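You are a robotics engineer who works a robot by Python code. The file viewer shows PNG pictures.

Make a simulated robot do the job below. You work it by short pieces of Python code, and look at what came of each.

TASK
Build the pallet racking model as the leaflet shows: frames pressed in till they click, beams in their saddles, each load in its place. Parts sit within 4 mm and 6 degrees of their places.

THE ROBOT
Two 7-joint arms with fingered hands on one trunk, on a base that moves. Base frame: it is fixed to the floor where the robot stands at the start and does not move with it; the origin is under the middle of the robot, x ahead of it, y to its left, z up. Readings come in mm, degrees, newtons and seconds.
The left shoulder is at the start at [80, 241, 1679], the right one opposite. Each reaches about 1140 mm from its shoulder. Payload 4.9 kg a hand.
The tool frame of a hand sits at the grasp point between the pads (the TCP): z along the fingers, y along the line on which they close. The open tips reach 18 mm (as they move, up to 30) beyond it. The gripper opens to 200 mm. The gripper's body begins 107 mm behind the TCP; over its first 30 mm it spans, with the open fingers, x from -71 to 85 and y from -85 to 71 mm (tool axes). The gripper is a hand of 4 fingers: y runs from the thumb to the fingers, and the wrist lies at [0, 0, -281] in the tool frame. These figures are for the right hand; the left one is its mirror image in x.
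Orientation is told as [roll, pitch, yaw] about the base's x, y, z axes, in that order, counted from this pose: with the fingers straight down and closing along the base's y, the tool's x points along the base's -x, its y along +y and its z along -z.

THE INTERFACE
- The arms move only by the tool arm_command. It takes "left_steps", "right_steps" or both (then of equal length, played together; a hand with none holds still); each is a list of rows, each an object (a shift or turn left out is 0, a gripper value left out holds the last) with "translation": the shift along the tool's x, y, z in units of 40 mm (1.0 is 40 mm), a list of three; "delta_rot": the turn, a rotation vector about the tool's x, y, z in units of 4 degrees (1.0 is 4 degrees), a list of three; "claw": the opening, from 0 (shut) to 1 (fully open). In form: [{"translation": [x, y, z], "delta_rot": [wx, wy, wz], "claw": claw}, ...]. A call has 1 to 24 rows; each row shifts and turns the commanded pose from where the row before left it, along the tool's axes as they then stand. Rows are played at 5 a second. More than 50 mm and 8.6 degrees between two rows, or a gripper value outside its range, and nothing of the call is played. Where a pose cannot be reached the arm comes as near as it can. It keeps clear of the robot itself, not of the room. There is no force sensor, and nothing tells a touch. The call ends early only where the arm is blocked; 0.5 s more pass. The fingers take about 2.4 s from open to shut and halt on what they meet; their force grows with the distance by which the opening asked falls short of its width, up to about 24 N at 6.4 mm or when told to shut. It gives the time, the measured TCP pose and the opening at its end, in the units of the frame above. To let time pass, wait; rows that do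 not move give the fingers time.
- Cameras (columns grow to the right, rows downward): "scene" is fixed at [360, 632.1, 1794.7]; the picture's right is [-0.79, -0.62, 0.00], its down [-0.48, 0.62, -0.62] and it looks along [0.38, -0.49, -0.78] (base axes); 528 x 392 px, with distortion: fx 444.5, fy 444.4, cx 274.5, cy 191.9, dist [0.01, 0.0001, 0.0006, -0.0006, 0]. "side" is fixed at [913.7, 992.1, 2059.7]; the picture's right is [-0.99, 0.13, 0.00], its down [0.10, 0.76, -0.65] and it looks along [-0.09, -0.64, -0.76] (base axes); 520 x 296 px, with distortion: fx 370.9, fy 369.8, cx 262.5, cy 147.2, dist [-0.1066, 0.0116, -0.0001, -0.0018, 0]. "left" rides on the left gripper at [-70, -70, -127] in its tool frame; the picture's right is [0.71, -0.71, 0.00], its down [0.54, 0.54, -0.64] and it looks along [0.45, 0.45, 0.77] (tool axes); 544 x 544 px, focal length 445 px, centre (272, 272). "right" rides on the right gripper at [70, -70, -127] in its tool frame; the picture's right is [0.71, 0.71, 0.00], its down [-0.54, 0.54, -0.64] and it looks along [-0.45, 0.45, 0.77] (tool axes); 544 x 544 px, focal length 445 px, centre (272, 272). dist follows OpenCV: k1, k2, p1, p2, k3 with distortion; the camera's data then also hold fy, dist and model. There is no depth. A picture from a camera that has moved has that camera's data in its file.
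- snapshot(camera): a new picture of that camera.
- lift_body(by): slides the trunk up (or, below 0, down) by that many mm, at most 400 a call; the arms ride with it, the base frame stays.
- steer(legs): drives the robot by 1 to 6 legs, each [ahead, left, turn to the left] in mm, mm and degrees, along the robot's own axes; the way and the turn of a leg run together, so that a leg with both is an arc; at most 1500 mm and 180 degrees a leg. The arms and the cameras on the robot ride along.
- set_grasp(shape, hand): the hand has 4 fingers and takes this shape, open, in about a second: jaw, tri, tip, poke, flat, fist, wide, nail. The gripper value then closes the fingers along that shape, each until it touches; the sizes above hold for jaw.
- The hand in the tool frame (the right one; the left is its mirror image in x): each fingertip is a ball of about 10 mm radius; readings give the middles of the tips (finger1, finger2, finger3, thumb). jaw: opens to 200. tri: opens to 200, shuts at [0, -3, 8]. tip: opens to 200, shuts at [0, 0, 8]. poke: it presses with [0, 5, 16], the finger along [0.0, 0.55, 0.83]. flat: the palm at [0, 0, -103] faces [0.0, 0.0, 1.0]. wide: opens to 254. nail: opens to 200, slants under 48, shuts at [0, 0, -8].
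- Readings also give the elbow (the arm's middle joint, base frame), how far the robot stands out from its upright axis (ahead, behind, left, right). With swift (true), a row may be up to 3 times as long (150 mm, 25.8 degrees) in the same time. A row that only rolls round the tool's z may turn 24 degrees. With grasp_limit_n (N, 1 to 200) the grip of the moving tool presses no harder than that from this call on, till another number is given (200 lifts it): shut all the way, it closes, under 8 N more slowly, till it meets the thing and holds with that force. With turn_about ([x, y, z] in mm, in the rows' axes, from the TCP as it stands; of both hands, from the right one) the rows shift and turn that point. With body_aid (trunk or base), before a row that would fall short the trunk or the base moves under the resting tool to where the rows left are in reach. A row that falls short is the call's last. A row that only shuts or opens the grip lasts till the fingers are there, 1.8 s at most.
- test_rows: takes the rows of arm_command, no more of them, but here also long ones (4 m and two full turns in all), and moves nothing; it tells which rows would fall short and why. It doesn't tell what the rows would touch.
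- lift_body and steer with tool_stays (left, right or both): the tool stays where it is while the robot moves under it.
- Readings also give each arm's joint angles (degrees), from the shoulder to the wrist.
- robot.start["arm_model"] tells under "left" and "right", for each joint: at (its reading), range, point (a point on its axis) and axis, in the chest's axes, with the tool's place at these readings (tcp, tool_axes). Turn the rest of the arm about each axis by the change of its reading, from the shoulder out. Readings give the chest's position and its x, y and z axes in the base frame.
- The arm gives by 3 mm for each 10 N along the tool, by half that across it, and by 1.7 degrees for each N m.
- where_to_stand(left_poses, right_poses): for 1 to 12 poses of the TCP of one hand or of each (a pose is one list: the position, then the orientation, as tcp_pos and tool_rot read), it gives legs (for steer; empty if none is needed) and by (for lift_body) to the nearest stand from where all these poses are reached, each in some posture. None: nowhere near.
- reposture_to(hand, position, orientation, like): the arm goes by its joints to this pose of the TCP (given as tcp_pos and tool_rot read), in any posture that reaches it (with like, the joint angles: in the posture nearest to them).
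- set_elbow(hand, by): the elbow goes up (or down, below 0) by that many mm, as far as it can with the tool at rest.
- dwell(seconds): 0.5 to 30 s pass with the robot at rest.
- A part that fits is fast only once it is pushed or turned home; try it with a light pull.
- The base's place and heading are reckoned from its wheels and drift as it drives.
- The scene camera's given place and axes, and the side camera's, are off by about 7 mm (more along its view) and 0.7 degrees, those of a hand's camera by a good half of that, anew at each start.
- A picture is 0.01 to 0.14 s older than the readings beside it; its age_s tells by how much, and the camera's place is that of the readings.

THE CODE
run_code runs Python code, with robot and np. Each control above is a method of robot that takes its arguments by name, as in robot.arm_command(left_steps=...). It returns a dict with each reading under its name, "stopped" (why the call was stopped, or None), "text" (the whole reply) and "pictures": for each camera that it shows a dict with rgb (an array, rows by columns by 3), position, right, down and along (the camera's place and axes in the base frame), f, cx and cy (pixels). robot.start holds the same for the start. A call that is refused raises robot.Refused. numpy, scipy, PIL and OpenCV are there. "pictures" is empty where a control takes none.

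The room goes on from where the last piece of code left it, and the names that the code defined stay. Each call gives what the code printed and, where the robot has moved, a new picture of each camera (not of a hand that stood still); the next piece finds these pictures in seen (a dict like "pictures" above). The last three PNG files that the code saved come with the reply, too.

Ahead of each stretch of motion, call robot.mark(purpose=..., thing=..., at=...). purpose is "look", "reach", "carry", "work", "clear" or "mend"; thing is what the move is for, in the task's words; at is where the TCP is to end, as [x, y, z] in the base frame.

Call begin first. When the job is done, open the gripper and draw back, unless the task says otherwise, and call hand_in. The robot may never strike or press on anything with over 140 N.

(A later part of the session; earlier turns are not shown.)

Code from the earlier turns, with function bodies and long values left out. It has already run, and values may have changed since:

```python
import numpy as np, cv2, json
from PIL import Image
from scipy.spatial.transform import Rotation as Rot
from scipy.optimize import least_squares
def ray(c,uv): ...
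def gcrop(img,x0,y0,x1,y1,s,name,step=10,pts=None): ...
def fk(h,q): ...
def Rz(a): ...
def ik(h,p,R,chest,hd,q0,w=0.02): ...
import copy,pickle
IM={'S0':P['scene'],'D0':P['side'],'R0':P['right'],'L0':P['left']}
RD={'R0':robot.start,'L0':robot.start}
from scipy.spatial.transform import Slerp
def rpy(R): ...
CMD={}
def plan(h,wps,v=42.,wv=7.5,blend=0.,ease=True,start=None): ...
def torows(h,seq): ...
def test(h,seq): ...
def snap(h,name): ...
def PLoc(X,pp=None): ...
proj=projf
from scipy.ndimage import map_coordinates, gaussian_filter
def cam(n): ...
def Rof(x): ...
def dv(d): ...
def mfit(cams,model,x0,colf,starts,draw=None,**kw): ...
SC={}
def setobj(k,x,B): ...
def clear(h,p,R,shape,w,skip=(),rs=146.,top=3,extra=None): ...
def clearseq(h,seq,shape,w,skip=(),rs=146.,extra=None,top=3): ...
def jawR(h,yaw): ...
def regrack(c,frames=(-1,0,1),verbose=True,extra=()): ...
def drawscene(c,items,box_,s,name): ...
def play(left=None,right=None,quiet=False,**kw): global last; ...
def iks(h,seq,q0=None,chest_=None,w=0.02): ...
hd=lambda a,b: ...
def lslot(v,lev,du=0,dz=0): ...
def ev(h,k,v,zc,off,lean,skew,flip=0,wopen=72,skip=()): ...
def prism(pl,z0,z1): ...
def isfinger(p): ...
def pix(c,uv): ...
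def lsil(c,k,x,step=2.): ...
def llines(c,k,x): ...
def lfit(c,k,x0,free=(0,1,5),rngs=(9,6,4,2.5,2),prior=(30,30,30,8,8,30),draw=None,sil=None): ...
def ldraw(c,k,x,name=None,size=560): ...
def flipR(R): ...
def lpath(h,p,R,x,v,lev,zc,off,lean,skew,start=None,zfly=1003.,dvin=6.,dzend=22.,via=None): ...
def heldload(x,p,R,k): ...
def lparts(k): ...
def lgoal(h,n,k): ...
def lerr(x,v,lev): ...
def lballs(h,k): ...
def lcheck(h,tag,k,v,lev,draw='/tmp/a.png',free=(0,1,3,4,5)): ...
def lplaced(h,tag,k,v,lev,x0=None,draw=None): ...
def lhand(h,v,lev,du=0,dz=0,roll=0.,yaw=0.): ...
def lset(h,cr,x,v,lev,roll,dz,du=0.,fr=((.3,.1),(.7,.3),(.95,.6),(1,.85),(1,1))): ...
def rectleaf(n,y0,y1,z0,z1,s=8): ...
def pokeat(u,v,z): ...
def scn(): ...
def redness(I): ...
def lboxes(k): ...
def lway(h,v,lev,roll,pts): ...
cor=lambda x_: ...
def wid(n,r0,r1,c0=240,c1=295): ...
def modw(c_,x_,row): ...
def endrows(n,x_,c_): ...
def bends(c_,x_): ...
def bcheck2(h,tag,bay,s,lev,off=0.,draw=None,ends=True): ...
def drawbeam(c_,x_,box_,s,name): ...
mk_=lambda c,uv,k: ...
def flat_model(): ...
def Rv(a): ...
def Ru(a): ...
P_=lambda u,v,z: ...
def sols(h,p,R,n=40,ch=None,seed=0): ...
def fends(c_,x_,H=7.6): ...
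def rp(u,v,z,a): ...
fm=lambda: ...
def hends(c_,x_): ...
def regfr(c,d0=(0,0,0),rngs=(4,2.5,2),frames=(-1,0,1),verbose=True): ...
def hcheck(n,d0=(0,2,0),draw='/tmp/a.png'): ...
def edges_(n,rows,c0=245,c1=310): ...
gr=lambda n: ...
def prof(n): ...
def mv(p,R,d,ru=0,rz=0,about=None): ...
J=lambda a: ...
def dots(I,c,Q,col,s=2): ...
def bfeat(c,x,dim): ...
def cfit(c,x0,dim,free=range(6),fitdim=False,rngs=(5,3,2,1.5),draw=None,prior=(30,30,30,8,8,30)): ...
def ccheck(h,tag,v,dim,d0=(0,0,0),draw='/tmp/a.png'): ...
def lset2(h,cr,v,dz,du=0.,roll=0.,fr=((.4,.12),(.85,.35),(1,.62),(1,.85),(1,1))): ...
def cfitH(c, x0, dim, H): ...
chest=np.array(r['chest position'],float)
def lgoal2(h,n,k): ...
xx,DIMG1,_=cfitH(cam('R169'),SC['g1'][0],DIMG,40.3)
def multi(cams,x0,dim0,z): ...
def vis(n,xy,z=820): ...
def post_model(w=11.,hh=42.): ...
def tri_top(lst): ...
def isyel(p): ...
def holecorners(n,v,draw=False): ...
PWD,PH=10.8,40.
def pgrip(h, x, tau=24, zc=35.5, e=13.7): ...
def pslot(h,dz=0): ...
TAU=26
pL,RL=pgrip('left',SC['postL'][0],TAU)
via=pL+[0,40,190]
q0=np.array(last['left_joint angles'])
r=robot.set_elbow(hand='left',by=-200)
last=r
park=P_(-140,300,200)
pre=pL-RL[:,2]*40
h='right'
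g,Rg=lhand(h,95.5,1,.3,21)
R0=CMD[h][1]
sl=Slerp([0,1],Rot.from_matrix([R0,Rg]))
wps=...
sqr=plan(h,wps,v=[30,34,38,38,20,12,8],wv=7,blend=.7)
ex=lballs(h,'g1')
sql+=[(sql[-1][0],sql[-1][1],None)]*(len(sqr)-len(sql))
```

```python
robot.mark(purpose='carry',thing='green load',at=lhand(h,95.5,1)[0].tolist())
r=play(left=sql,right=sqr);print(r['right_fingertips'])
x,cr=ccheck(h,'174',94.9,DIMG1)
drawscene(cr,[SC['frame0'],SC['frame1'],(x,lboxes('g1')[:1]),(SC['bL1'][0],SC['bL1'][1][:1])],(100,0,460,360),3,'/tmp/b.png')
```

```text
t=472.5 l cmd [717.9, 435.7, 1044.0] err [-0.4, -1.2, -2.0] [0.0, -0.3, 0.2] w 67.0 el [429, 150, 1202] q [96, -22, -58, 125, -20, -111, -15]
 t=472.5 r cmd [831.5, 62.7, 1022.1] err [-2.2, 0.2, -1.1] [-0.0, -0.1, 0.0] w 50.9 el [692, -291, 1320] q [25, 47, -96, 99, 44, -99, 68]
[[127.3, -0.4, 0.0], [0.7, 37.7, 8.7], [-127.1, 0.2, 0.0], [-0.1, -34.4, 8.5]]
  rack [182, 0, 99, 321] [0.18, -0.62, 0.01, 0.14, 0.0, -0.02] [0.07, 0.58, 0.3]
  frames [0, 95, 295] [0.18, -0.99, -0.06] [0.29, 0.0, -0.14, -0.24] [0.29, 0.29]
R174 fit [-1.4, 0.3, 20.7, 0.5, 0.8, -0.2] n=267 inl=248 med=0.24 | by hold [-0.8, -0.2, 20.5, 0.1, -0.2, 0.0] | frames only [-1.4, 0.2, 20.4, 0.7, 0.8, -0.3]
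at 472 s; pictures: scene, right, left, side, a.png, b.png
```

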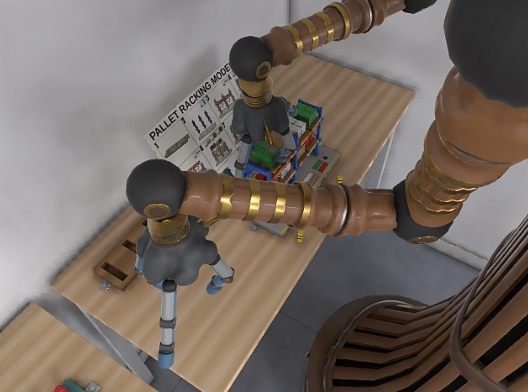

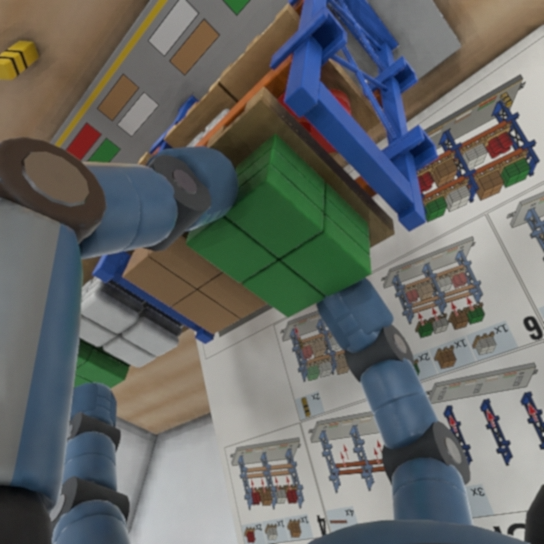

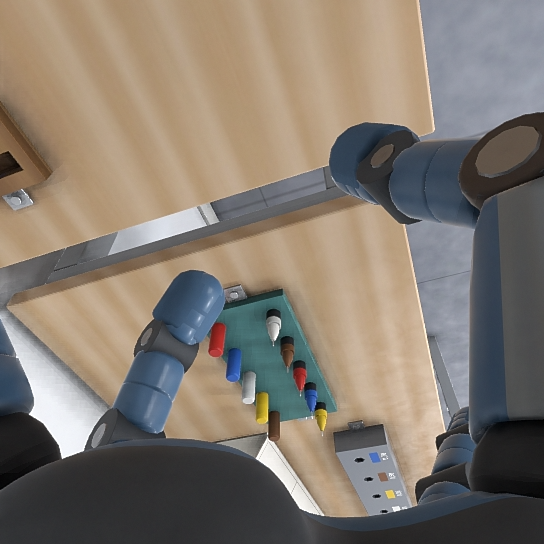

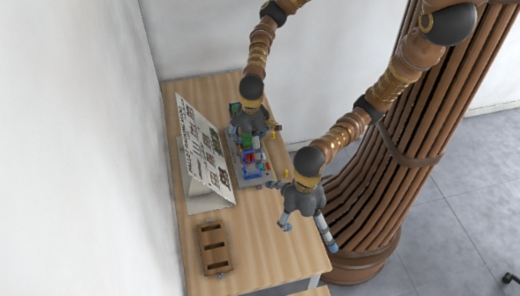

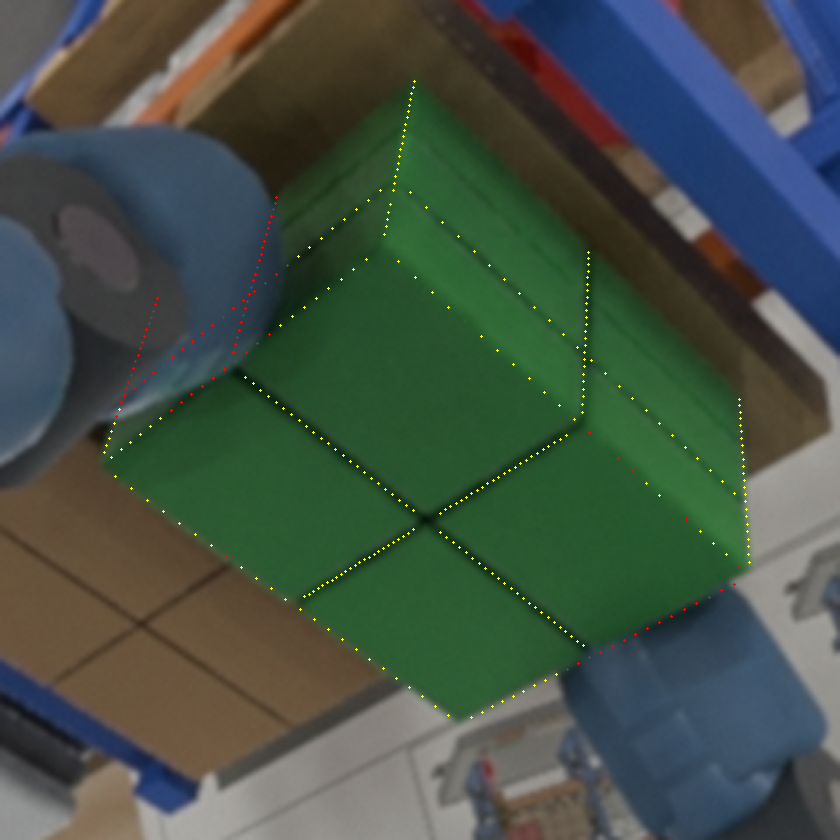

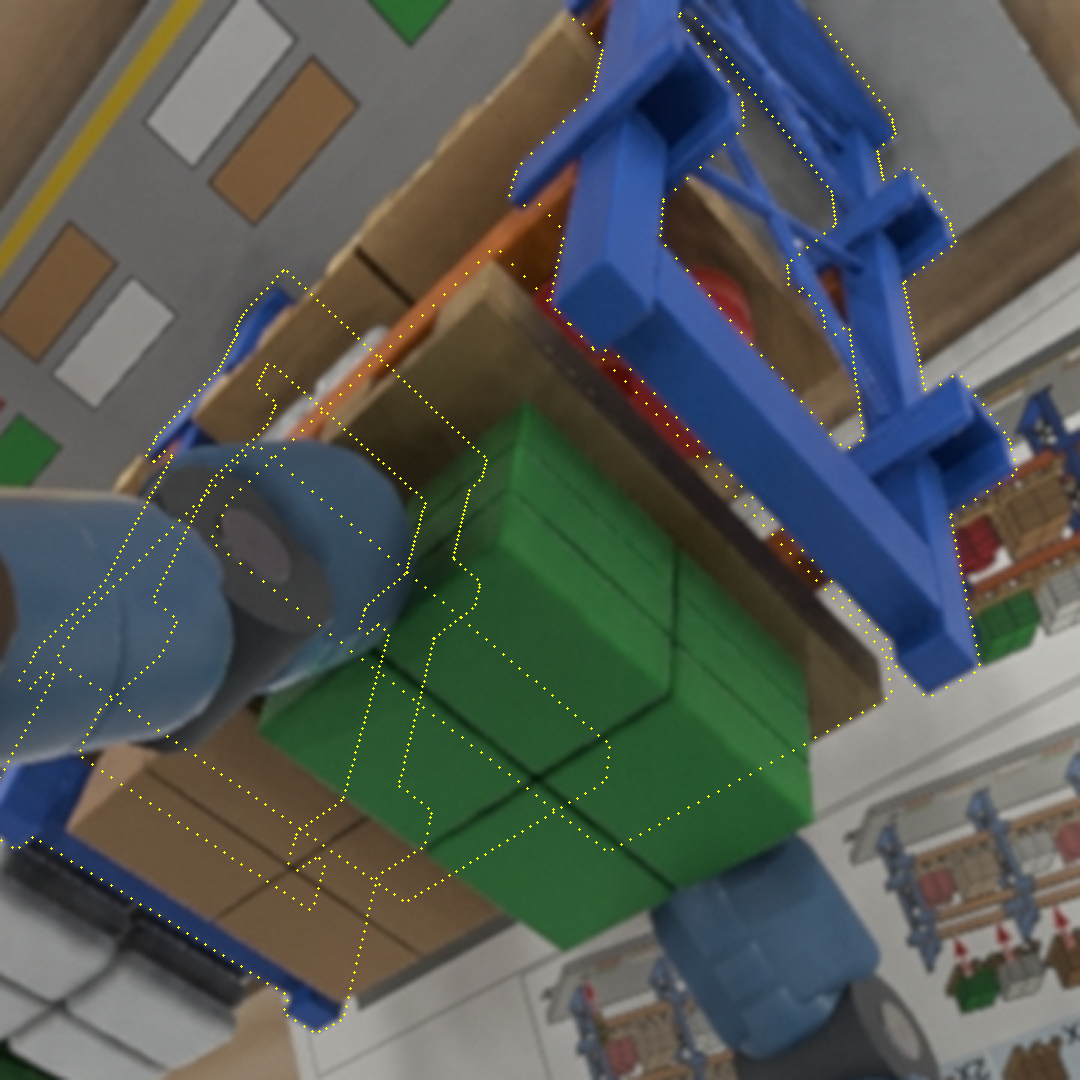

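```python
r=lset2(h,cr,95.9,.5,du=-.3,fr=((.4,.1),(.85,.3),(1,.52),(1,.72),(1,.87),(1,.96),(1,1)))
x,cr=ccheck(h,'175',94.9,DIMG1);print(r['right_fingertips'],clear(h,cr['tp'],cr['tR'],'tip',66,rs=127,top=3))
drawscene(cr,[SC['frame0'],SC['frame1'],(x,lboxes('g1')[:1]),(SC['bL1'][0],SC['bL1'][1][:1])],(100,0,460,360),3,'/tmp/a.png')
```

```text
t=474.3 r cmd [831.9, 63.9, 1001.9] err [-1.1, -0.7, 0.5] [0.0, -0.0, 0.0] w 50.2 el [689, -286, 1315] q [24, 46, -98, 97, 42, -98, 68]
  rack [153, 0, 57, 363] [0.16, -0.71, 0.71, 0.06, -0.03, 0.02] [0.08, 0.4, 0.33]
  frames [0, 55, 345] [0.16, -0.86, 0.47] [0.1, -0.04, -0.03, -0.2] [0.24, 0.26]
R175 fit [-0.2, 1.1, 1.6, 0.3, 0.3, -0.1] n=268 inl=246 med=0.25 | by hold [0.2, 0.8, 1.2, 0.0, 0.2, 0.1] | frames only [-0.2, 1.0, 1.3, 0.3, 0.3, -0.1]
[[127.3, -0.4, 0.0], [0.0, 37.4, 7.9], [-127.1, 0.2, 0.0], [-0.1, -34.4, 8.5]] [(16.6, 'wR1', 'f[-1, 0]2'), (22.3, 'frame1', 'f[0, 1]2'), (27.3, 'beamLF1', 'f[0, -1]2')]
at 474 s; pictures: scene, right, side, a.png
```

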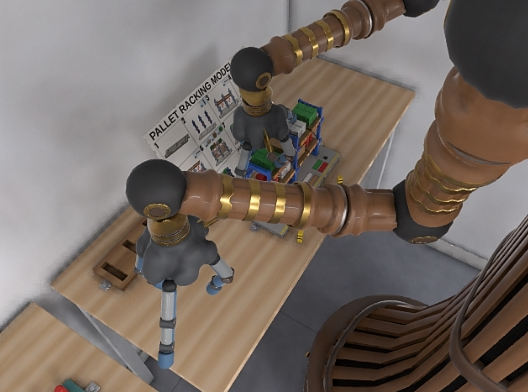

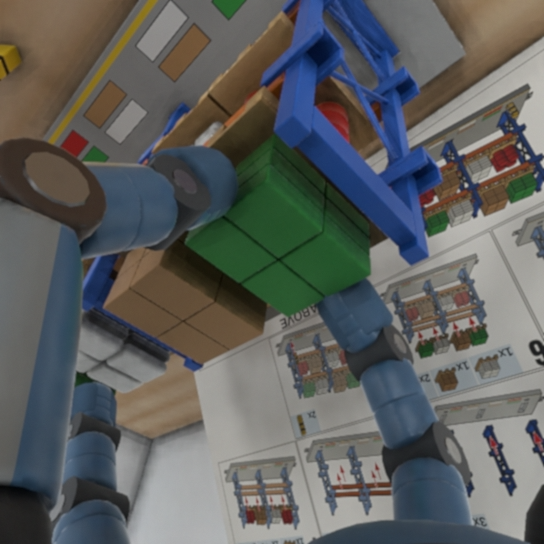

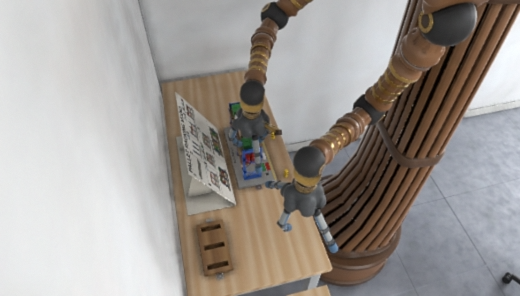

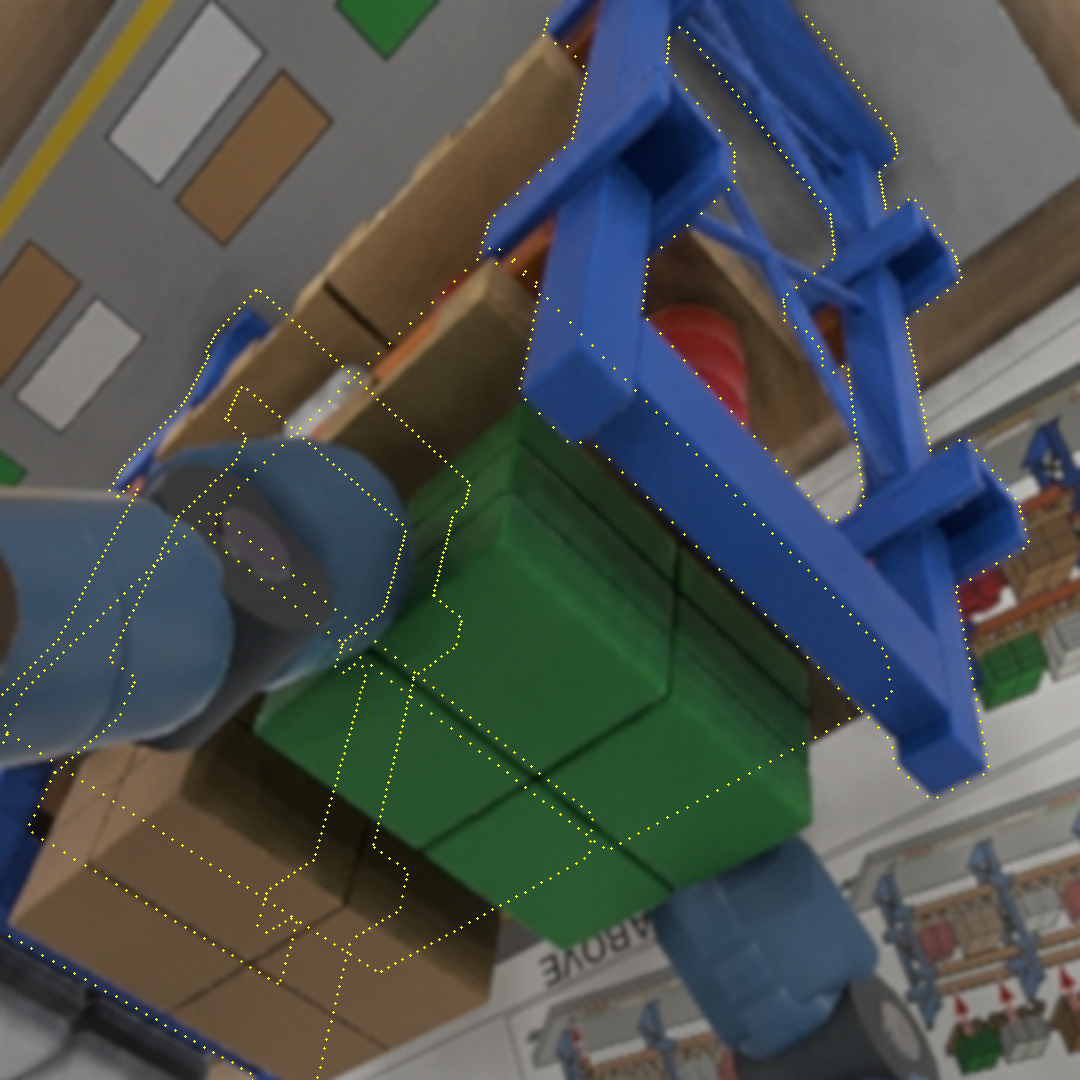

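```python
p,R=CMD[h];p=p+[0,0,-1.1]
r=play(right=[(p,R,None),(p,R,None)],quiet=True)
robot.mark(purpose='clear',thing='green load',at=(p+dv([0,3,50])).tolist())
r=play(right=[(p,R,.33),(p,R,None)],grasp_limit_n=200);print(r['right_fingertips'])
r=play(right=[(p+dv(d),R,None) for d in([0,0,4],[0,1,14],[0,2,31],[0,3,50])])
snap(h,'R176');cr=regrack(cam('R176'));x,_,info=cfit(cr,lslot(95.9,1,0,.5),DIMG1,free=(0,1,5),draw='/tmp/a.png');print(lerr(x,94.9,1),info)
setobj('gL1',x,lboxes('g1'))
DIMB2=np.array([27.45,21.7,43.5,26.4]);x_,_,info=cfit(cr,SC['bL1'][0],DIMB2,free=(0,1,5));print(lerr(x_,36.8,1),info)
pL,RL=pgrip(h,SC['postL'][0],TAU);pR,RR=pgrip(h,SC['postR'][0],TAU);print(rpy(RL),rpy(RR))
pre=pL+[0,0,28]
print(test(h,[(P_(-135,110,235),Slerp([0,1],Rot.from_matrix([R,RL]))(.4).as_matrix(),None),(pre,RL,None),(pL,RL,None),(pL+[0,0,30],RL,None),(*pgrip(h,pslot('left',14),TAU),None),(*pgrip(h,pslot('left',0),TAU),None),(pR+[0,0,60],RR,None),(pR,RR,None),(pR+[0,0,30],RR,None),(*pgrip(h,pslot('right',14),TAU),None),(*pgrip(h,pslot('right',0),TAU),None)])[:300])
```

```text
t=476.6 r cmd [831.9, 63.9, 1000.8] err [-1.1, -1.2, 0.2] [0.0, -0.1, 0.1] w 64.3 el [692, -287, 1319] q [24, 47, -98, 96, 42, -97, 68]
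[[145.8, -0.7, -12.2], [-0.6, 42.9, 7.6], [-145.1, -0.1, -12.7], [0.5, -43.8, 7.6]]
 t=477.9 r cmd [831.5, 66.9, 1050.8] err [-0.3, -1.2, -0.6] [0.0, -0.1, 0.1] w 64.3 el [700, -291, 1331] q [24, 49, -95, 101, 45, -102, 70]
  rack [185, 16, 85, 294] [0.45, -1.07, 0.34, 0.12, -0.01, 0.05] [0.07, 0.67, 0.86, 0.31]
[0.7 0.1 0.5 0.  0.  0.3] n=305 inl=211 med=0.49
[-0.1  1.9  0.4  0.   0.  -0.1] n=188 inl=178 med=0.01
[  19.0282398    18.05773657 -108.74901498] [ 19.0282398   18.05773657 -83.64901498]
right hand would fall short: row 7, 8, 9, 10 (row 7: joint 3 at its end (1 is at the shoulder); short by 69.0 mm and 12.0 degrees; another posture of the arm reaches the last pose; with body_aid the robot looks for a place from which the rows are in reach)
right fingertips at the last pose, as now b
at 478 s; pictures: scene, right, side, a.png
```

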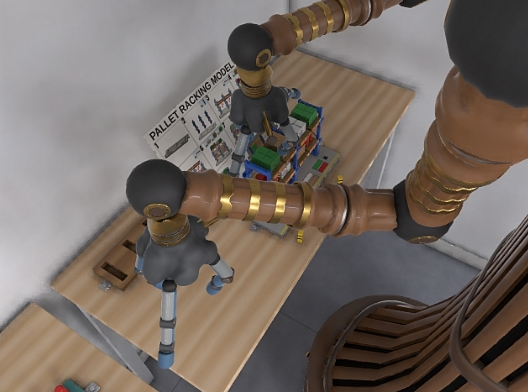

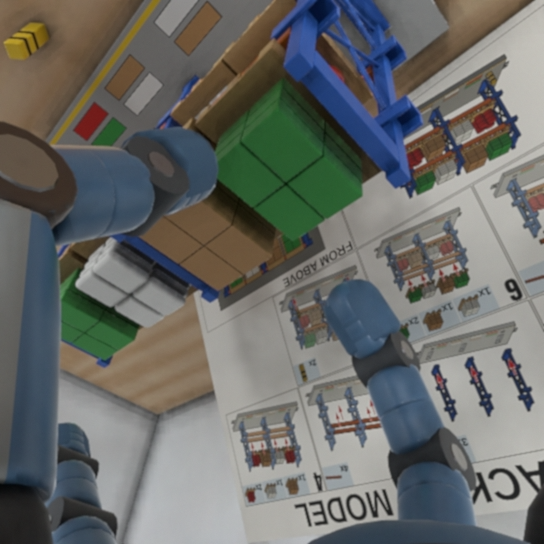

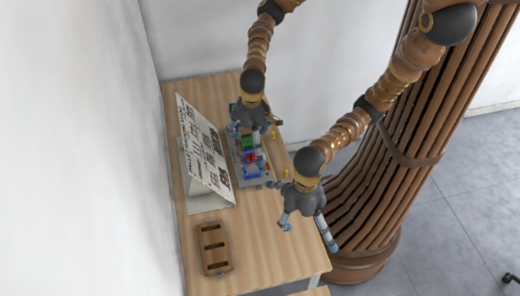

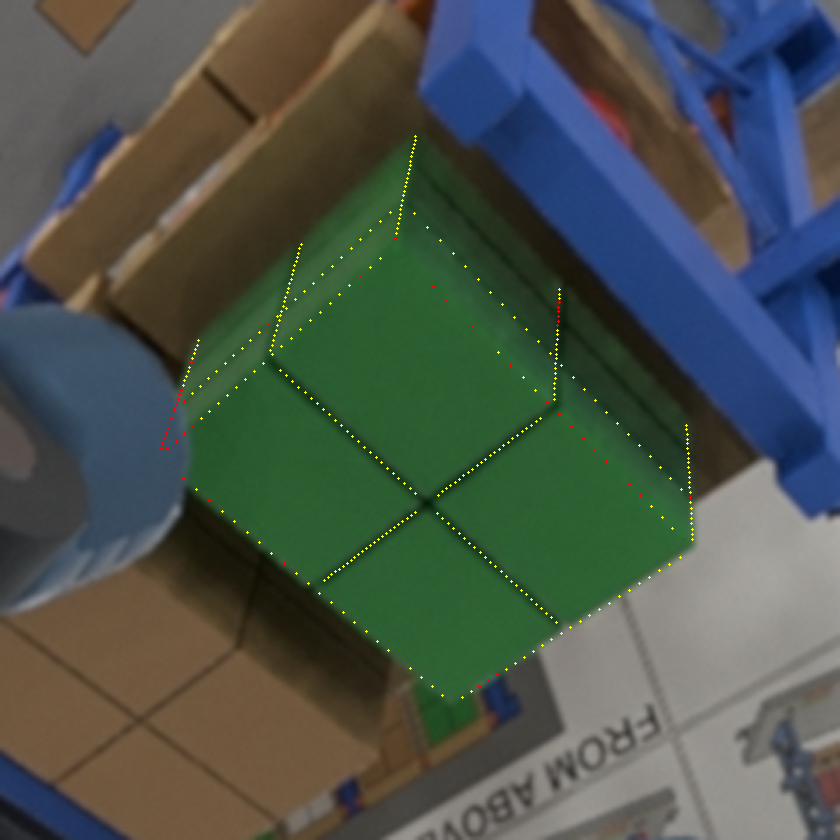

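```python
Rmid=Slerp([0,1],Rot.from_matrix([CMD[h][1],RL]))(.4).as_matrix()
first=[(P_(-135,110,235),Rmid,None),(pre,RL,None),(pL,RL,None),(pL+[0,0,30],RL,None),(*pgrip(h,pslot('left',14),TAU),None),(*pgrip(h,pslot('left',0),TAU),None),(*pgrip(h,pslot('left',45),TAU),None)]
xR2=SC['postR'][0].copy();xR2[5]-=90;pR2,RR2=pgrip(h,xR2,TAU)
second=lambda p,R:[(p+[0,0,50],R,None),(p,R,None),(p+[0,0,30],R,None),(*pgrip(h,pslot('right',14),TAU),None),(*pgrip(h,pslot('right',0),TAU),None)]
print(test(h,first+second(pR2,RR2)).split('\n')[0])
full=first+second(pR2,RR2)
for (q,e,el) in iks(h,plan(h,[a[:2] for a in full],ease=False))[::3]: print('   ',q.round(),round(e,1),el.round())
for p_,R_ in((pR,RR),(pR2,RR2),pgrip(h,pslot('right',0),TAU)):
    print(p_.round(),rpy(R_).round());seen_=[]
    for q,el in sorted(sols(h,p_,R_,50),key=lambda a:a[0][0]):
        if q[5]<0 and all(np.abs(q-s).max()>15 for s in seen_): seen_.append(q);print('  ',q.round(),el.round())
```

```text
every row is in reach
    [  29.   46. -100.  108.   41. -102.   76.] 0.0 [ 675. -309. 1313.]
    [  44.   41. -121.  122.   23.  -94.   95.] 0.0 [ 603. -356. 1277.]
    [  51.   35. -137.  109.    2.  -74.  112.] 0.0 [ 551. -354. 1248.]
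    [  53.   31. -136.  102.   -4.  -70.  119.] 0.0 [ 528. -335. 1231.]
    [  54.   27. -129.  101.   -4.  -76.  121.] 0.0 [ 514. -319. 1221.]
    [  66.   30. -139.  106.   -7.  -85.  140.] 0.0 [ 486. -356. 1226.]
    [  77.   32. -144.  109.   -6.  -91.  156.] 0.0 [ 453. -389. 1234.]
    [  75.   35. -145.  106.   -5.  -86.  155.] 0.0 [ 464. -407. 1245.]
    [  73.   45. -145.  107.   -2.  -69.  139.] 0.3 [ 490. -464. 1291.]
    [  69.   53. -145.  102.    2.  -51.  126.] 0.0 [ 522. -497. 1333.]
[ 700. -125.  836.] [ 19.  18. -84.]
   [-105.  -55.   29.  105.   12.  -34.   79.] [ 490. -518. 1343.]
   [-80. -43.  32. 105.  24. -42.  42.] [ 353. -472. 1280.]
   [-61. -36.  29. 105.  27. -48.  24.] [ 286. -408. 1248.]
   [-35. -30.  20. 105.  27. -56.   5.] [ 236. -311. 1221.]
   [-11. -27.   9. 105.  25. -61.  -8.] [ 222. -230. 1211.]
   [  9. -26.  -1. 105.  23. -65. -18.] [ 224. -167. 1209.]
   [ 30. -27. -12. 105.  20. -69. -29.] [ 240.  -99. 1213.]
   [ 47. -29. -20. 105.  16. -72. -37.] [ 264.  -46. 1221.]
   [ 81. -39. -30. 105.   7. -76. -60.] [ 362.   62. 1259.]
   [ 97. -45. -32. 105.   0. -77. -74.] [ 438.   98. 1291.]
[ 698. -102.  836.] [  19.   18. -174.]
   [-105.   53.  145.  101.  -40.  -33.   59.] [ 316.  142. 1336.]
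   [-70. -23.  19. 101. -19. -82. 141.] [ 347. -323. 1202.]
   [-53. -21.  10. 101. -23. -79. 135.] [ 313. -292. 1198.]
   [-33. -21.  -3. 101. -27. -76. 128.] [ 281. -253. 1196.]
   [ -0. -23. -22. 101. -33. -69. 116.] [ 239. -176. 1204.]
   [ 23. -29. -33. 101. -38. -62. 105.] [ 221.  -98. 1220.]
   [  30.   54. -145.  101.   20.  -81. -161.] [ 686. -342. 1338.]
   [ 56. -43. -38. 101. -43. -45.  81.] [ 246.   56. 1280.]
   [  62.   37. -142.  101.    1.  -86.  170.] [ 518. -391. 1252.]
   [ 75. -53. -35. 101. -40. -33.  59.] [ 316.  142. 1336.]
   [ 95. -64. -27. 101. -18. -21.  16.] [ 435.  191. 1401.]
[ 781. -173.  841.] [  19.   18. -125.]
   [-103.   36.  143.  102.    1.  -57.  -11.] [ 353.   46. 1249.]
   [-71.  53. 145. 102.  -2. -56. -47.] [ 513.  118. 1333.]
   [-58. -28.  31. 102.   4. -54.  70.] [ 301. -356. 1220.]
   [-42. -25.  24. 102.   4. -54.  59.] [ 278. -307. 1208.]
   [-27. -23.  15. 102.   3. -55.  51.] [ 265. -261. 1201.]
   [ -5. -21.   3. 102.   3. -55.  40.] [ 258. -203. 1198.]
   [ 19. -22. -12. 102.   3. -56.  28.] [ 261. -140. 1200.]
   [ 37. -24. -22. 102.   2. -56.  19.] [ 272.  -89. 1206.]
   [ 64. -31. -34. 102.   1. -56.   0.] [ 314.   -0. 1229.]
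   [  69.   53. -145.  102.    2.  -51.  126.] [ 522. -497. 1333.]
   [105. -50. -36. 102.  -1. -56. -41.] [ 488.  115. 1320.]
at 478 s; pictures: scene, side
```

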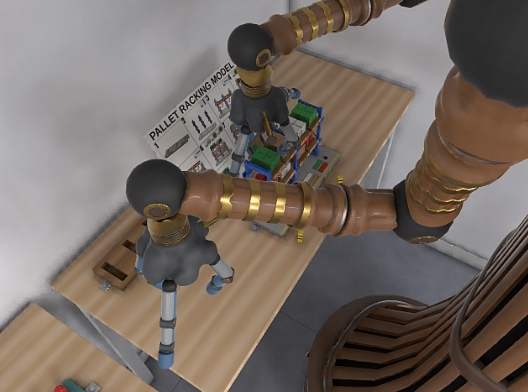

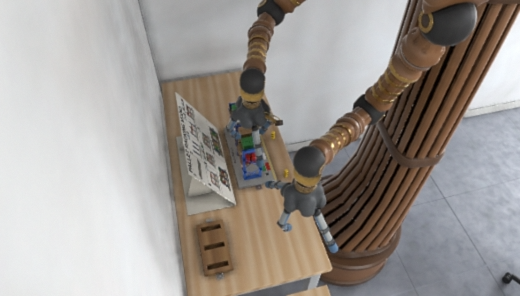

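```python
setobj('postR',xR2,post_model(PWD,PH))
print(clear(h,*CMD[h],'jaw',200,top=2))
R0=CMD[h][1];sl=Slerp([0,1],Rot.from_matrix([R0,RL]));pre=pL+[0,0,26]
wps=[(P_(-125,115,232),sl(.35).as_matrix(),.18),(P_(-160,140,130),sl(.9).as_matrix()),(pre+[0,0,26],RL),(pre,RL)]
sq=plan(h,wps,v=[32,30,24,12],blend=.9);ws=[max(36,200-16*(i)) for i in range(len(sq))]
print(len(sq),clearseq(h,sq,'jaw',ws,top=5));t_=test(h,sq+[(pL,RL,None)]);print(t_[:80])
```

```text
[(54.5, 'bL1', 'f[-1, 0]2'), (55.7, 'wR1', 'f[-1, 0]2')]
14 [(18.2, 'postL', 'f[0, 1]2', 13), (35.7, 'gL1', 'f[0, 1]2', 4), (36.7, 'frame1', 'f[0, 1]2', 5), (36.9, 'table', 'f[-1, 0]2', 13), (45.4, 'bL1', 'f[-1, 0]2', 1)]
every row is in reach
right fingertips at the last pose, as now bent (base frame
at 478 s; pictures: scene, side
```

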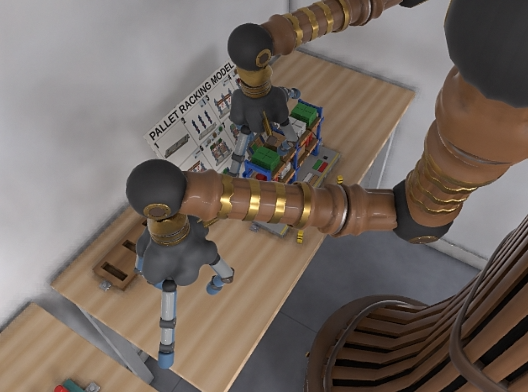

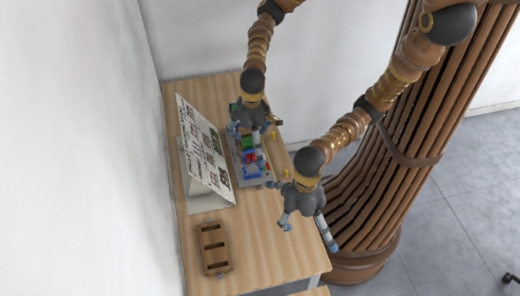

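```python
ws=[min(200,max(36,200-13*(i-1.5))) for i in range(len(sq))];cl=clearseq(h,sq,'jaw',ws,top=3);print(cl)
if cl[0][0]>12:
    robot.mark(purpose='reach',thing='post',at=pL.tolist())
    print(robot.set_grasp(shape='jaw',hand=h)['stopped'])
    r=play(right=sq);snap(h,'R177');c=cam('R177');print(r['right_fingertips'])
    x,info=mfit([c],post_model,np.r_[SC['postL'][0],PWD+.3,PH],isyel,([0,0],),free=(0,1,5),rngs=(8,4,2.5,2),draw='/tmp/a.png');print(x.round(2).tolist(),info)
```

```text
[(23.2, 'postL', 'f[1, 0]2', 13), (24.7, 'gL1', 'f[0, 1]2', 5), (30.4, 'frame1', 'f[0, 1]2', 6)]
None
 t=482.2 r cmd [673.7, 97.6, 862.4] err [-1.0, -1.3, -0.2] [-0.0, -0.3, 0.1] w 37.8 el [529, -346, 1236] q [54, 33, -141, 104, -5, -69, 117]
[[21.8, -0.2, 6.1], [0.4, 23.1, 6.0], [-22.1, 0.1, 6.1], [0.7, -27.9, 6.7]]
[689.22, 103.38, 799.7, 0.0, 0.0, 21.56, 11.1, 40.0] score=25 n=[38] med=0.37px sig=[0.12, 0.06, 0.0, 0.0, 0.0, 1.68, 0.0, 0.0]
at 482 s; pictures: scene, right, side, a.png
```

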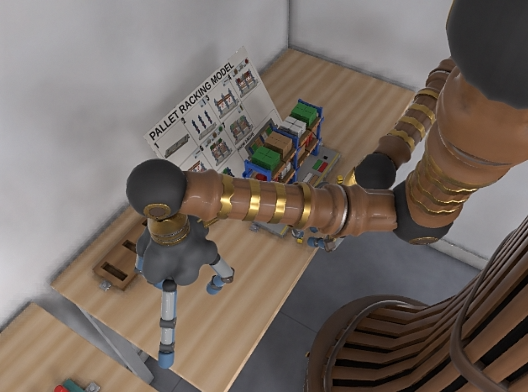

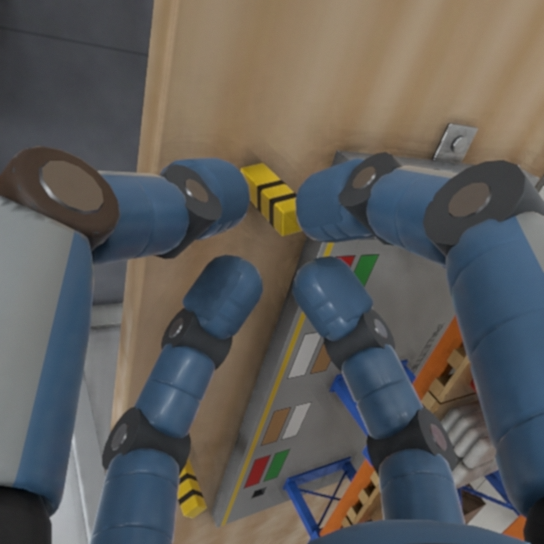

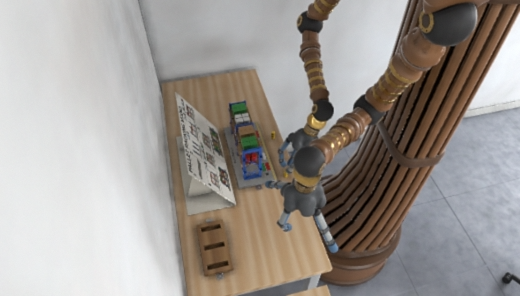

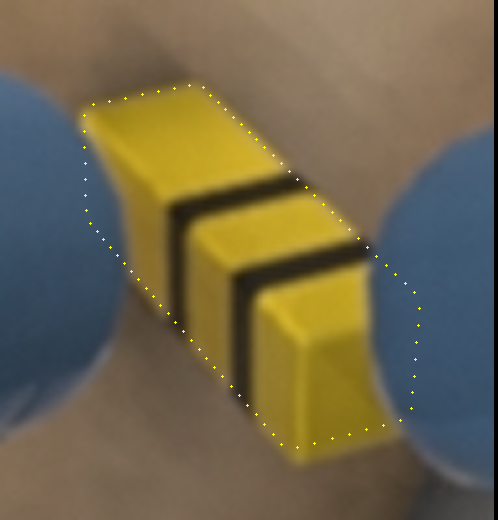

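```python
s_=robot.snapshot(camera='right');print({k:v for k,v in s_.items() if k in('right_fingertips','right_grip_width','time','right_tcp_pos')})
IM['R178']=s_['pictures']['right'];RD['R178']=copy.deepcopy(RD['R177'])
gcrop(IM['R178']['rgb'],225,150,325,250,9,'/tmp/a.png')
def pfeat_(c,x,dim):
    w,H,z1,z2,z3,z4=dim;a=w/2;o=Rof(x).T@(c['position']-x[:3]);sa,sb=np.sign(o[:2]);va,vb=abs(o[0])>18,abs(o[1])>18;S=[]
    for s in(-1,1): S+=[((-a+1.2,s*a,H),(a-1.2,s*a,H)),((s*a,-a+1.2,H),(s*a,a-1.2,H))]
    for i in(-1,1):
        for j in(-1,1):
            if (va and i==sa) or (vb and j==sb): S+=[((i*a,j*a,l),(i*a,j*a,u)) for l,u in((1,z1-1.5),(z2+1.5,z3-1.5),(z4+1.5,H-1))]
    for z in(0,z1,z2,z3,z4):
        if va: S.append(((sa*a,-a+1.2,z),(sa*a,a-1.2,z)))
        if vb: S.append(((-a+1.2,sb*a,z),(a-1.2,sb*a,z)))
    Q=[];T=[]
    for A,B in S:
        A=np.array(A,float);B=np.array(B,float)
        for f in np.linspace(0,1,8): Q.append(A+(B-A)*f);T.append((B-A)/np.linalg.norm(B-A))
    return np.array(Q),np.array(T)
def pfit(cams,x0,dim,free=(0,1,5),fd=(),rngs=(3,2,1.5),draw=None,prior=(10,10,10,5,5,15),zmin=-1):
    x=np.array(x0[:6],float);xp=x.copy();dim=np.array(dim,float);free=list(free);fd=list(fd)
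    for rng in rngs:
        ob=[]
        for c in cams:
            Q,T=pfeat_(c,x,dim);R=Rof(x);uv=proj(c,x[:3]+Q@R.T);t=proj(c,x[:3]+(Q+T*.5)@R.T)-uv;t/=np.linalg.norm(t,axis=1)[:,None];N=np.c_[-t[:,1],t[:,0]];ss=np.arange(-rng-3,rng+3.01,.25)
            pr=sum(pix(c,uv[:,None]+ss[None,:,None]*N[:,None]+a*t[:,None]) for a in(-.7,0,.7))/3
            d=np.linalg.norm(gaussian_filter(pr,(0,2.5,0),order=(0,1,0)),axis=2)*4;d[:,:12]=0;d[:,-12:]=0;i=d.argmax(1);ar=np.arange(len(i))
            yel=isyel(pr[ar,np.clip(i-8,0,len(ss)-1)])|isyel(pr[ar,np.clip(i+8,0,len(ss)-1)])
            good=(d[ar,i]>5)&(i>12)&(i<len(ss)-13)&yel&~isfinger(pr[ar,np.clip(i-11,0,len(ss)-1)])&~isfinger(pr[ar,np.clip(i+11,0,len(ss)-1)])&(uv.min(1)>4)&(uv.max(1)<539)&(Q[:,2]>zmin)
            ob.append((c,uv+ss[i][:,None]*N,N,good))
        x1=x.copy()
        def f(y):
            z=x.copy();z[free]=y[:len(free)];dm=dim.copy();dm[fd]=y[len(free):]
            return np.concatenate([((proj(c,z[:3]+pfeat_(c,x1,dm)[0]@Rof(z).T)-E)*N).sum(1)[g_]/.4 for c,E,N,g_ in ob]+[((z-xp)/np.array(prior))[free]])
        s=least_squares(f,np.r_[x[free],dim[fd]],loss='cauchy');x[free]=s.x[:len(free)];dim[fd]=s.x[len(free):]
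    info='n=%s inl=%d med=%.2f'%([int(o[3].sum()) for o in ob],(abs(s.fun)<2).sum(),np.median(abs(s.fun))*.4)
    if draw:
        ims=[]
        for c,E,N,g_ in ob:
            uv=proj(c,x[:3]+pfeat_(c,x,dim)[0]@Rof(x).T);x0_,y0_=np.clip(uv.mean(0)-55,0,434).astype(int);sc=7 if len(ob)==1 else 4;I=cv2.resize(c['rgb'][y0_:y0_+110,x0_:x0_+110],None,fx=sc,fy=sc,interpolation=cv2.INTER_CUBIC).copy()
            for p_,gg in zip(uv,g_ if len(g_)==len(uv) else np.ones(len(uv),bool)): cv2.circle(I,tuple(np.round((p_-[x0_,y0_]+.5)*sc-.5).astype(int)),1,(0,255,255) if gg else (255,0,0),-1)
            ims.append(I)
        Image.fromarray(np.hstack(ims)).save(draw)
    return x,dim,info
c=cam('R178')
o,d=ray(c,np.array([[257.5,185.5],[259.5,189.5],[268.5,198.5],[272,203],[278.5,210]],float));x1=SC['postL'][0]
E=x1[:3]+Rof(x1)@[-5.4,5.4,0]
for dd in d:
    t=((E-np.array(o).reshape(-1)[:3])[:2]@dd[:2])/(dd[:2]@dd[:2]);print((np.array(o).reshape(-1)[:3]+t*dd-E).round(1))
```

```text
{}
[ 0.1  0.1 19.6]
[-0.2 -0.3 22.5]
[-0.1 -0.2 30.8]
[-0.2 -0.4 34.3]
[-0.2 -0.4 40.1]
at 482 s; pictures: a.png
```

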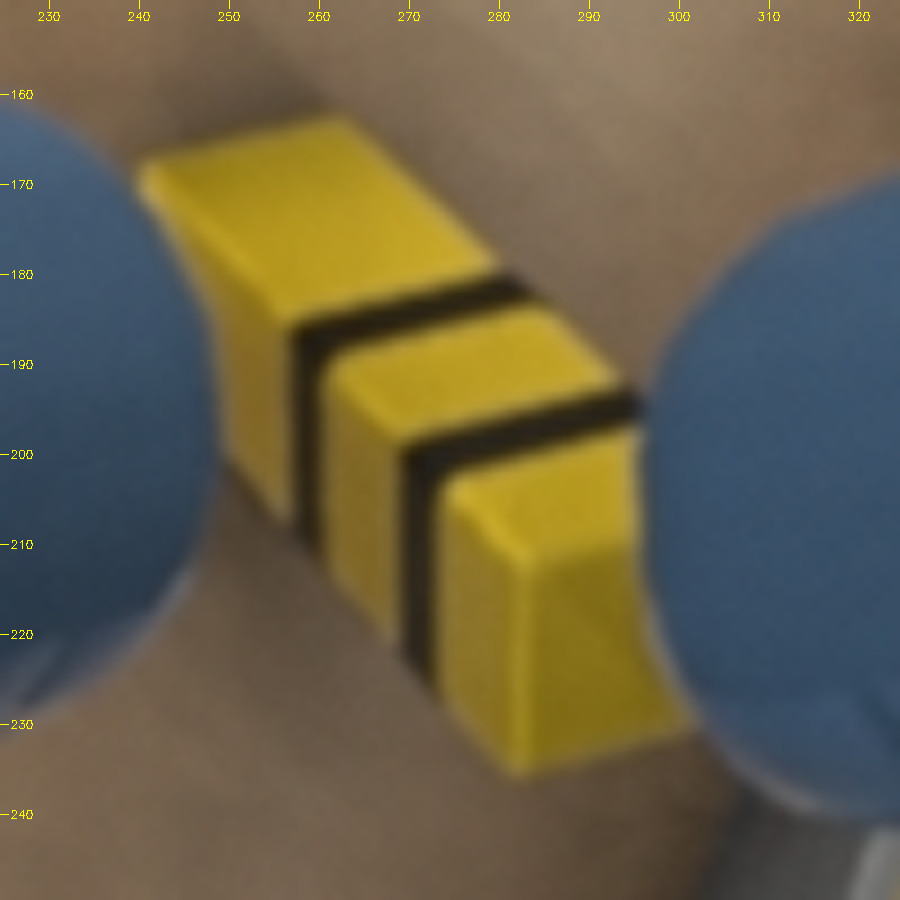

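```python
dim0=(11,41.5,19.6,23,31,34.3)
x,DIMP,info=pfit([c],SC['postL'][0],dim0,fd=range(6),draw='/tmp/a.png');print(x.round(2).tolist(),DIMP.round(2),info)
for ns,k in((('L50','L51','L115','L44','L111'),'postL'),(('R83','R79','R176','R174','R152'),'postR')):
    cs=[regrack(cam(n),verbose=False) if n not in('L50','L51') else cam(n) for n in ns]
    x_,d_,info=pfit(cs,SC[k][0],DIMP,fd=range(6),draw='/tmp/b.png' if k=='postL' else '/tmp/c.png');print(x_.round(2).tolist(),d_.round(2),info)
print(list(s_.keys()),s_['text'][:300])
```

```text
[689.37, 103.14, 799.7, 0.0, 0.0, 24.03] [11.52 41.64 18.12 21.58 30.09 33.75] n=[125] inl=127 med=0.08
[688.66, 103.68, 799.7, 0.0, 0.0, 24.2] [11.37 42.1  17.94 22.03 29.94 33.95] n=[120, 121, 153, 153, 125] inl=584 med=0.27
[709.68, -112.83, 799.7, 0.0, 0.0, -40.3] [11.32 42.26 18.24 21.84 30.28 33.9 ] n=[106, 96, 160, 123, 66] inl=464 med=0.25
['stopped', 'text', 'taken', 'pictures'] taken
at 482 s; pictures: a.png
```

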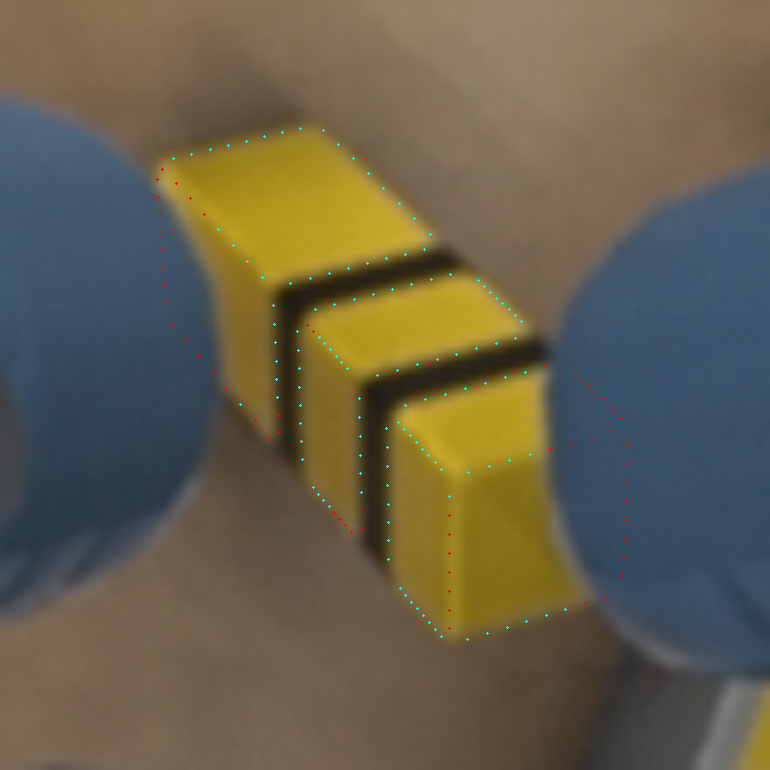

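```python
PWD,PH=11.3,42.;DIMP=np.array([11.4,42,18.05,21.85,30.1,33.9])
x,_,info=pfit([c],x,DIMP);print(x.round(2).tolist(),info);setobj('postL',x,post_model(PWD,PH));setobj('postR',x_,post_model(PWD,PH))
PG=dict(tau=TAU,zc=37.,e=14.0)
pL,RL=pgrip(h,x,**PG);e_=c['tp']-CMD[h][0];pL=pL-e_;print(e_,pL)
r=play(right=[(pL+[0,0,22],RL,.205),(pL+[0,0,19],RL,None)]);print(r['right_fingertips'])
```

```text
[689.22, 103.22, 799.7, 0.0, 0.0, 23.74] n=[124] inl=126 med=0.24
[-0.64706421 -1.97415155 -0.96265762] [675.13389797  98.71582214 838.71581394]
 t=482.9 r cmd [675.1, 98.7, 857.7] err [-0.7, -0.3, -1.0] [-0.0, -0.3, 0.1] w 40.2 el [528, -346, 1233] q [53, 33, -141, 103, -5, -68, 117]
[[29.5, 0.5, 8.3], [-0.7, 30.6, 8.0], [-30.0, 0.5, 8.6], [-0.1, -29.8, 9.3]]
at 483 s; pictures: scene, right, side
```

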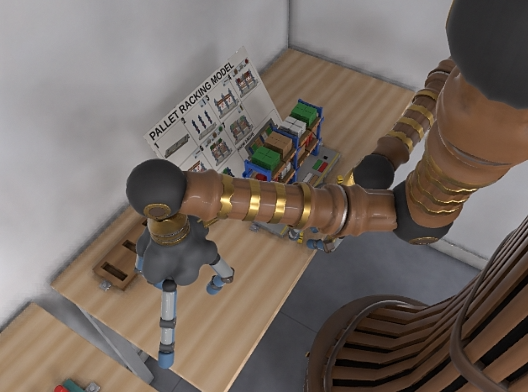

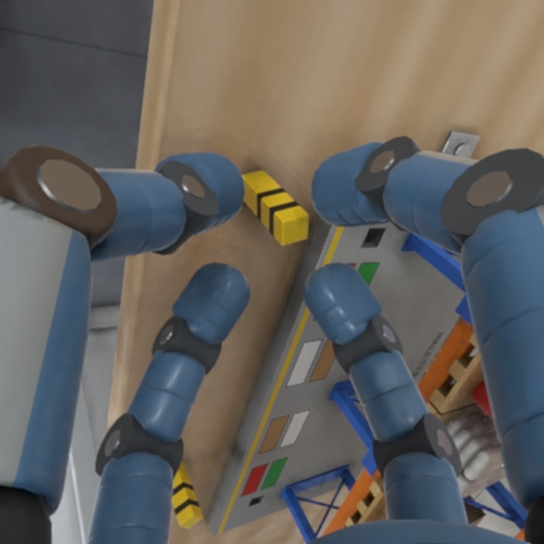

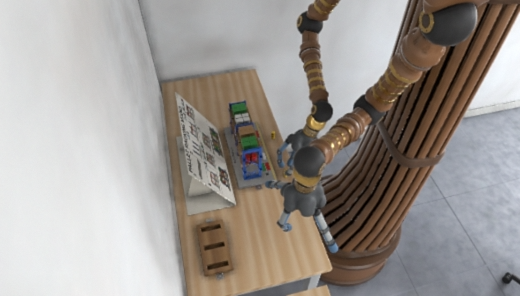

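```python
snap(h,'R179');c=cam('R179');x,_,info=pfit([c],SC['postL'][0],DIMP);print(x.round(2).tolist(),info)
pL,RL=pgrip(h,x,**PG);pL=pL-(c['tp']-CMD[h][0])
r=play(right=[(pL+[0,0,z],RL,None) for z in(13,6,1.5,0,0)])
snap(h,'R180');c=cam('R180');x,_,info=pfit([c],x,DIMP,draw='/tmp/a.png');print(x.round(2).tolist(),info)
def pinchpt(c,e=14.): return c['tp']+c['tR']@(np.array([0,0,8])+e*jawR('right',-90).T@[1,0,0])
print('pinch in post',(Rof(x).T@(pinchpt(c)-x[:3])).round(1),jawR('right',-90).T@[1,0,0])
```

```text
[689.4, 104.48, 799.7, 0.0, 0.0, 23.74] n=[157] inl=159 med=0.24
 t=484.0 r cmd [674.6, 98.4, 838.8] err [0.4, -0.4, -0.9] [-0.0, -0.3, 0.1] w 40.2 el [527, -341, 1230] q [53, 32, -141, 100, -6, -66, 117]
[690.14, 103.76, 799.7, 0.0, 0.0, 24.07] n=[168] inl=168 med=0.24
pinch in post [-0.6 -0.2 37.3] [0.70710678 0.70710678 0.        ]
at 484 s; pictures: scene, right, side, a.png
```

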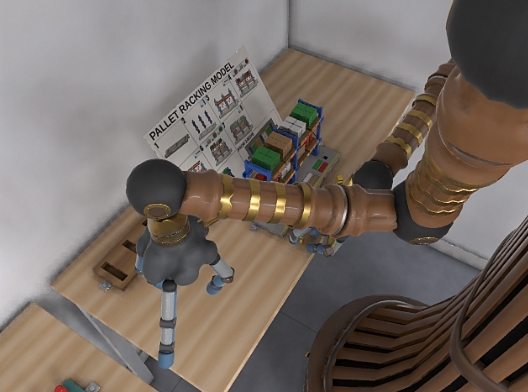

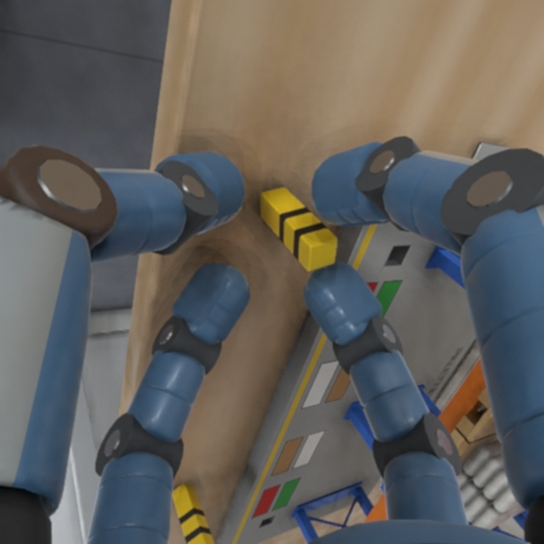

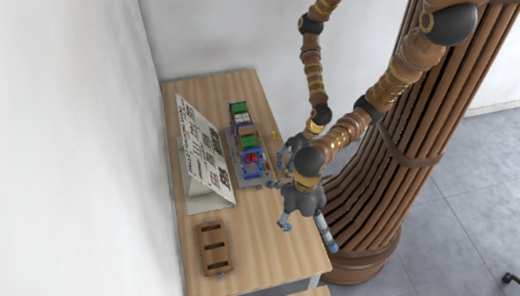

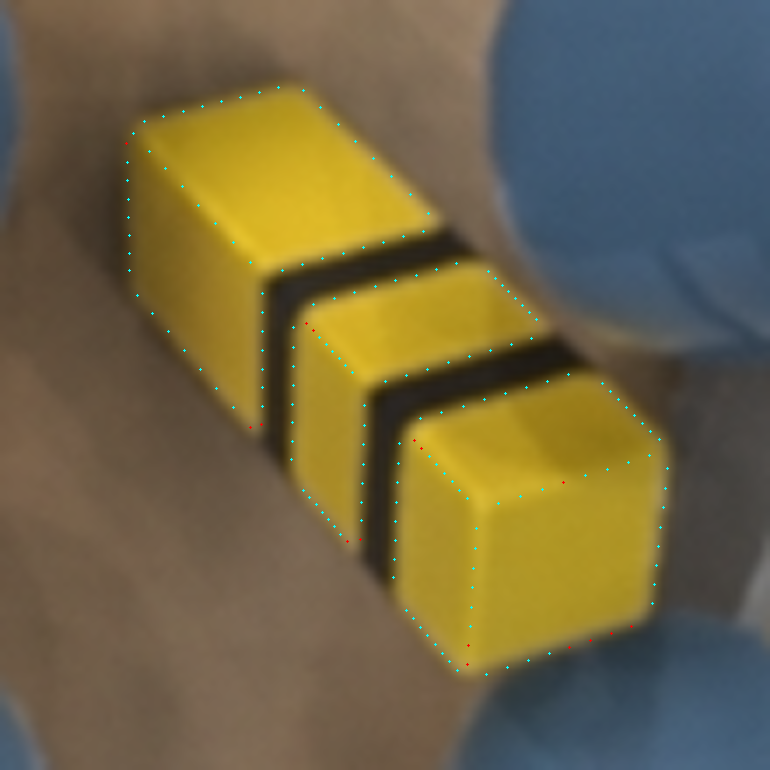

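```python
p,R=CMD[h];xp_=x.copy();p=p+Rof(x)@[.5,0,-.3]
r=play(right=[(p,R,.075),(p,R,None),(p,R,None)],grasp_limit_n=2.5);print(r['right_fingertips'])
snap(h,'R181');c=cam('R181');x,_,info=pfit([c],xp_,DIMP,free=(0,1,3,4,5),draw='/tmp/a.png');print(x.round(2).tolist(),info)
```

```text
t=485.6 r cmd [675.1, 98.6, 838.5] err [-0.1, -0.8, -0.3] [-0.0, -0.3, 0.1] w 18.1 el [527, -341, 1230] q [53, 32, -141, 100, -6, -66, 117]
[[19.3, 0.0, 6.5], [-2.3, 18.3, 7.5], [-16.2, 0.1, 5.8], [0.2, -16.1, 7.1]]
[690.93, 104.79, 799.7, 0.85, -2.12, 21.04] n=[25] inl=26 med=0.16
at 486 s; pictures: scene, right, side, a.png
```

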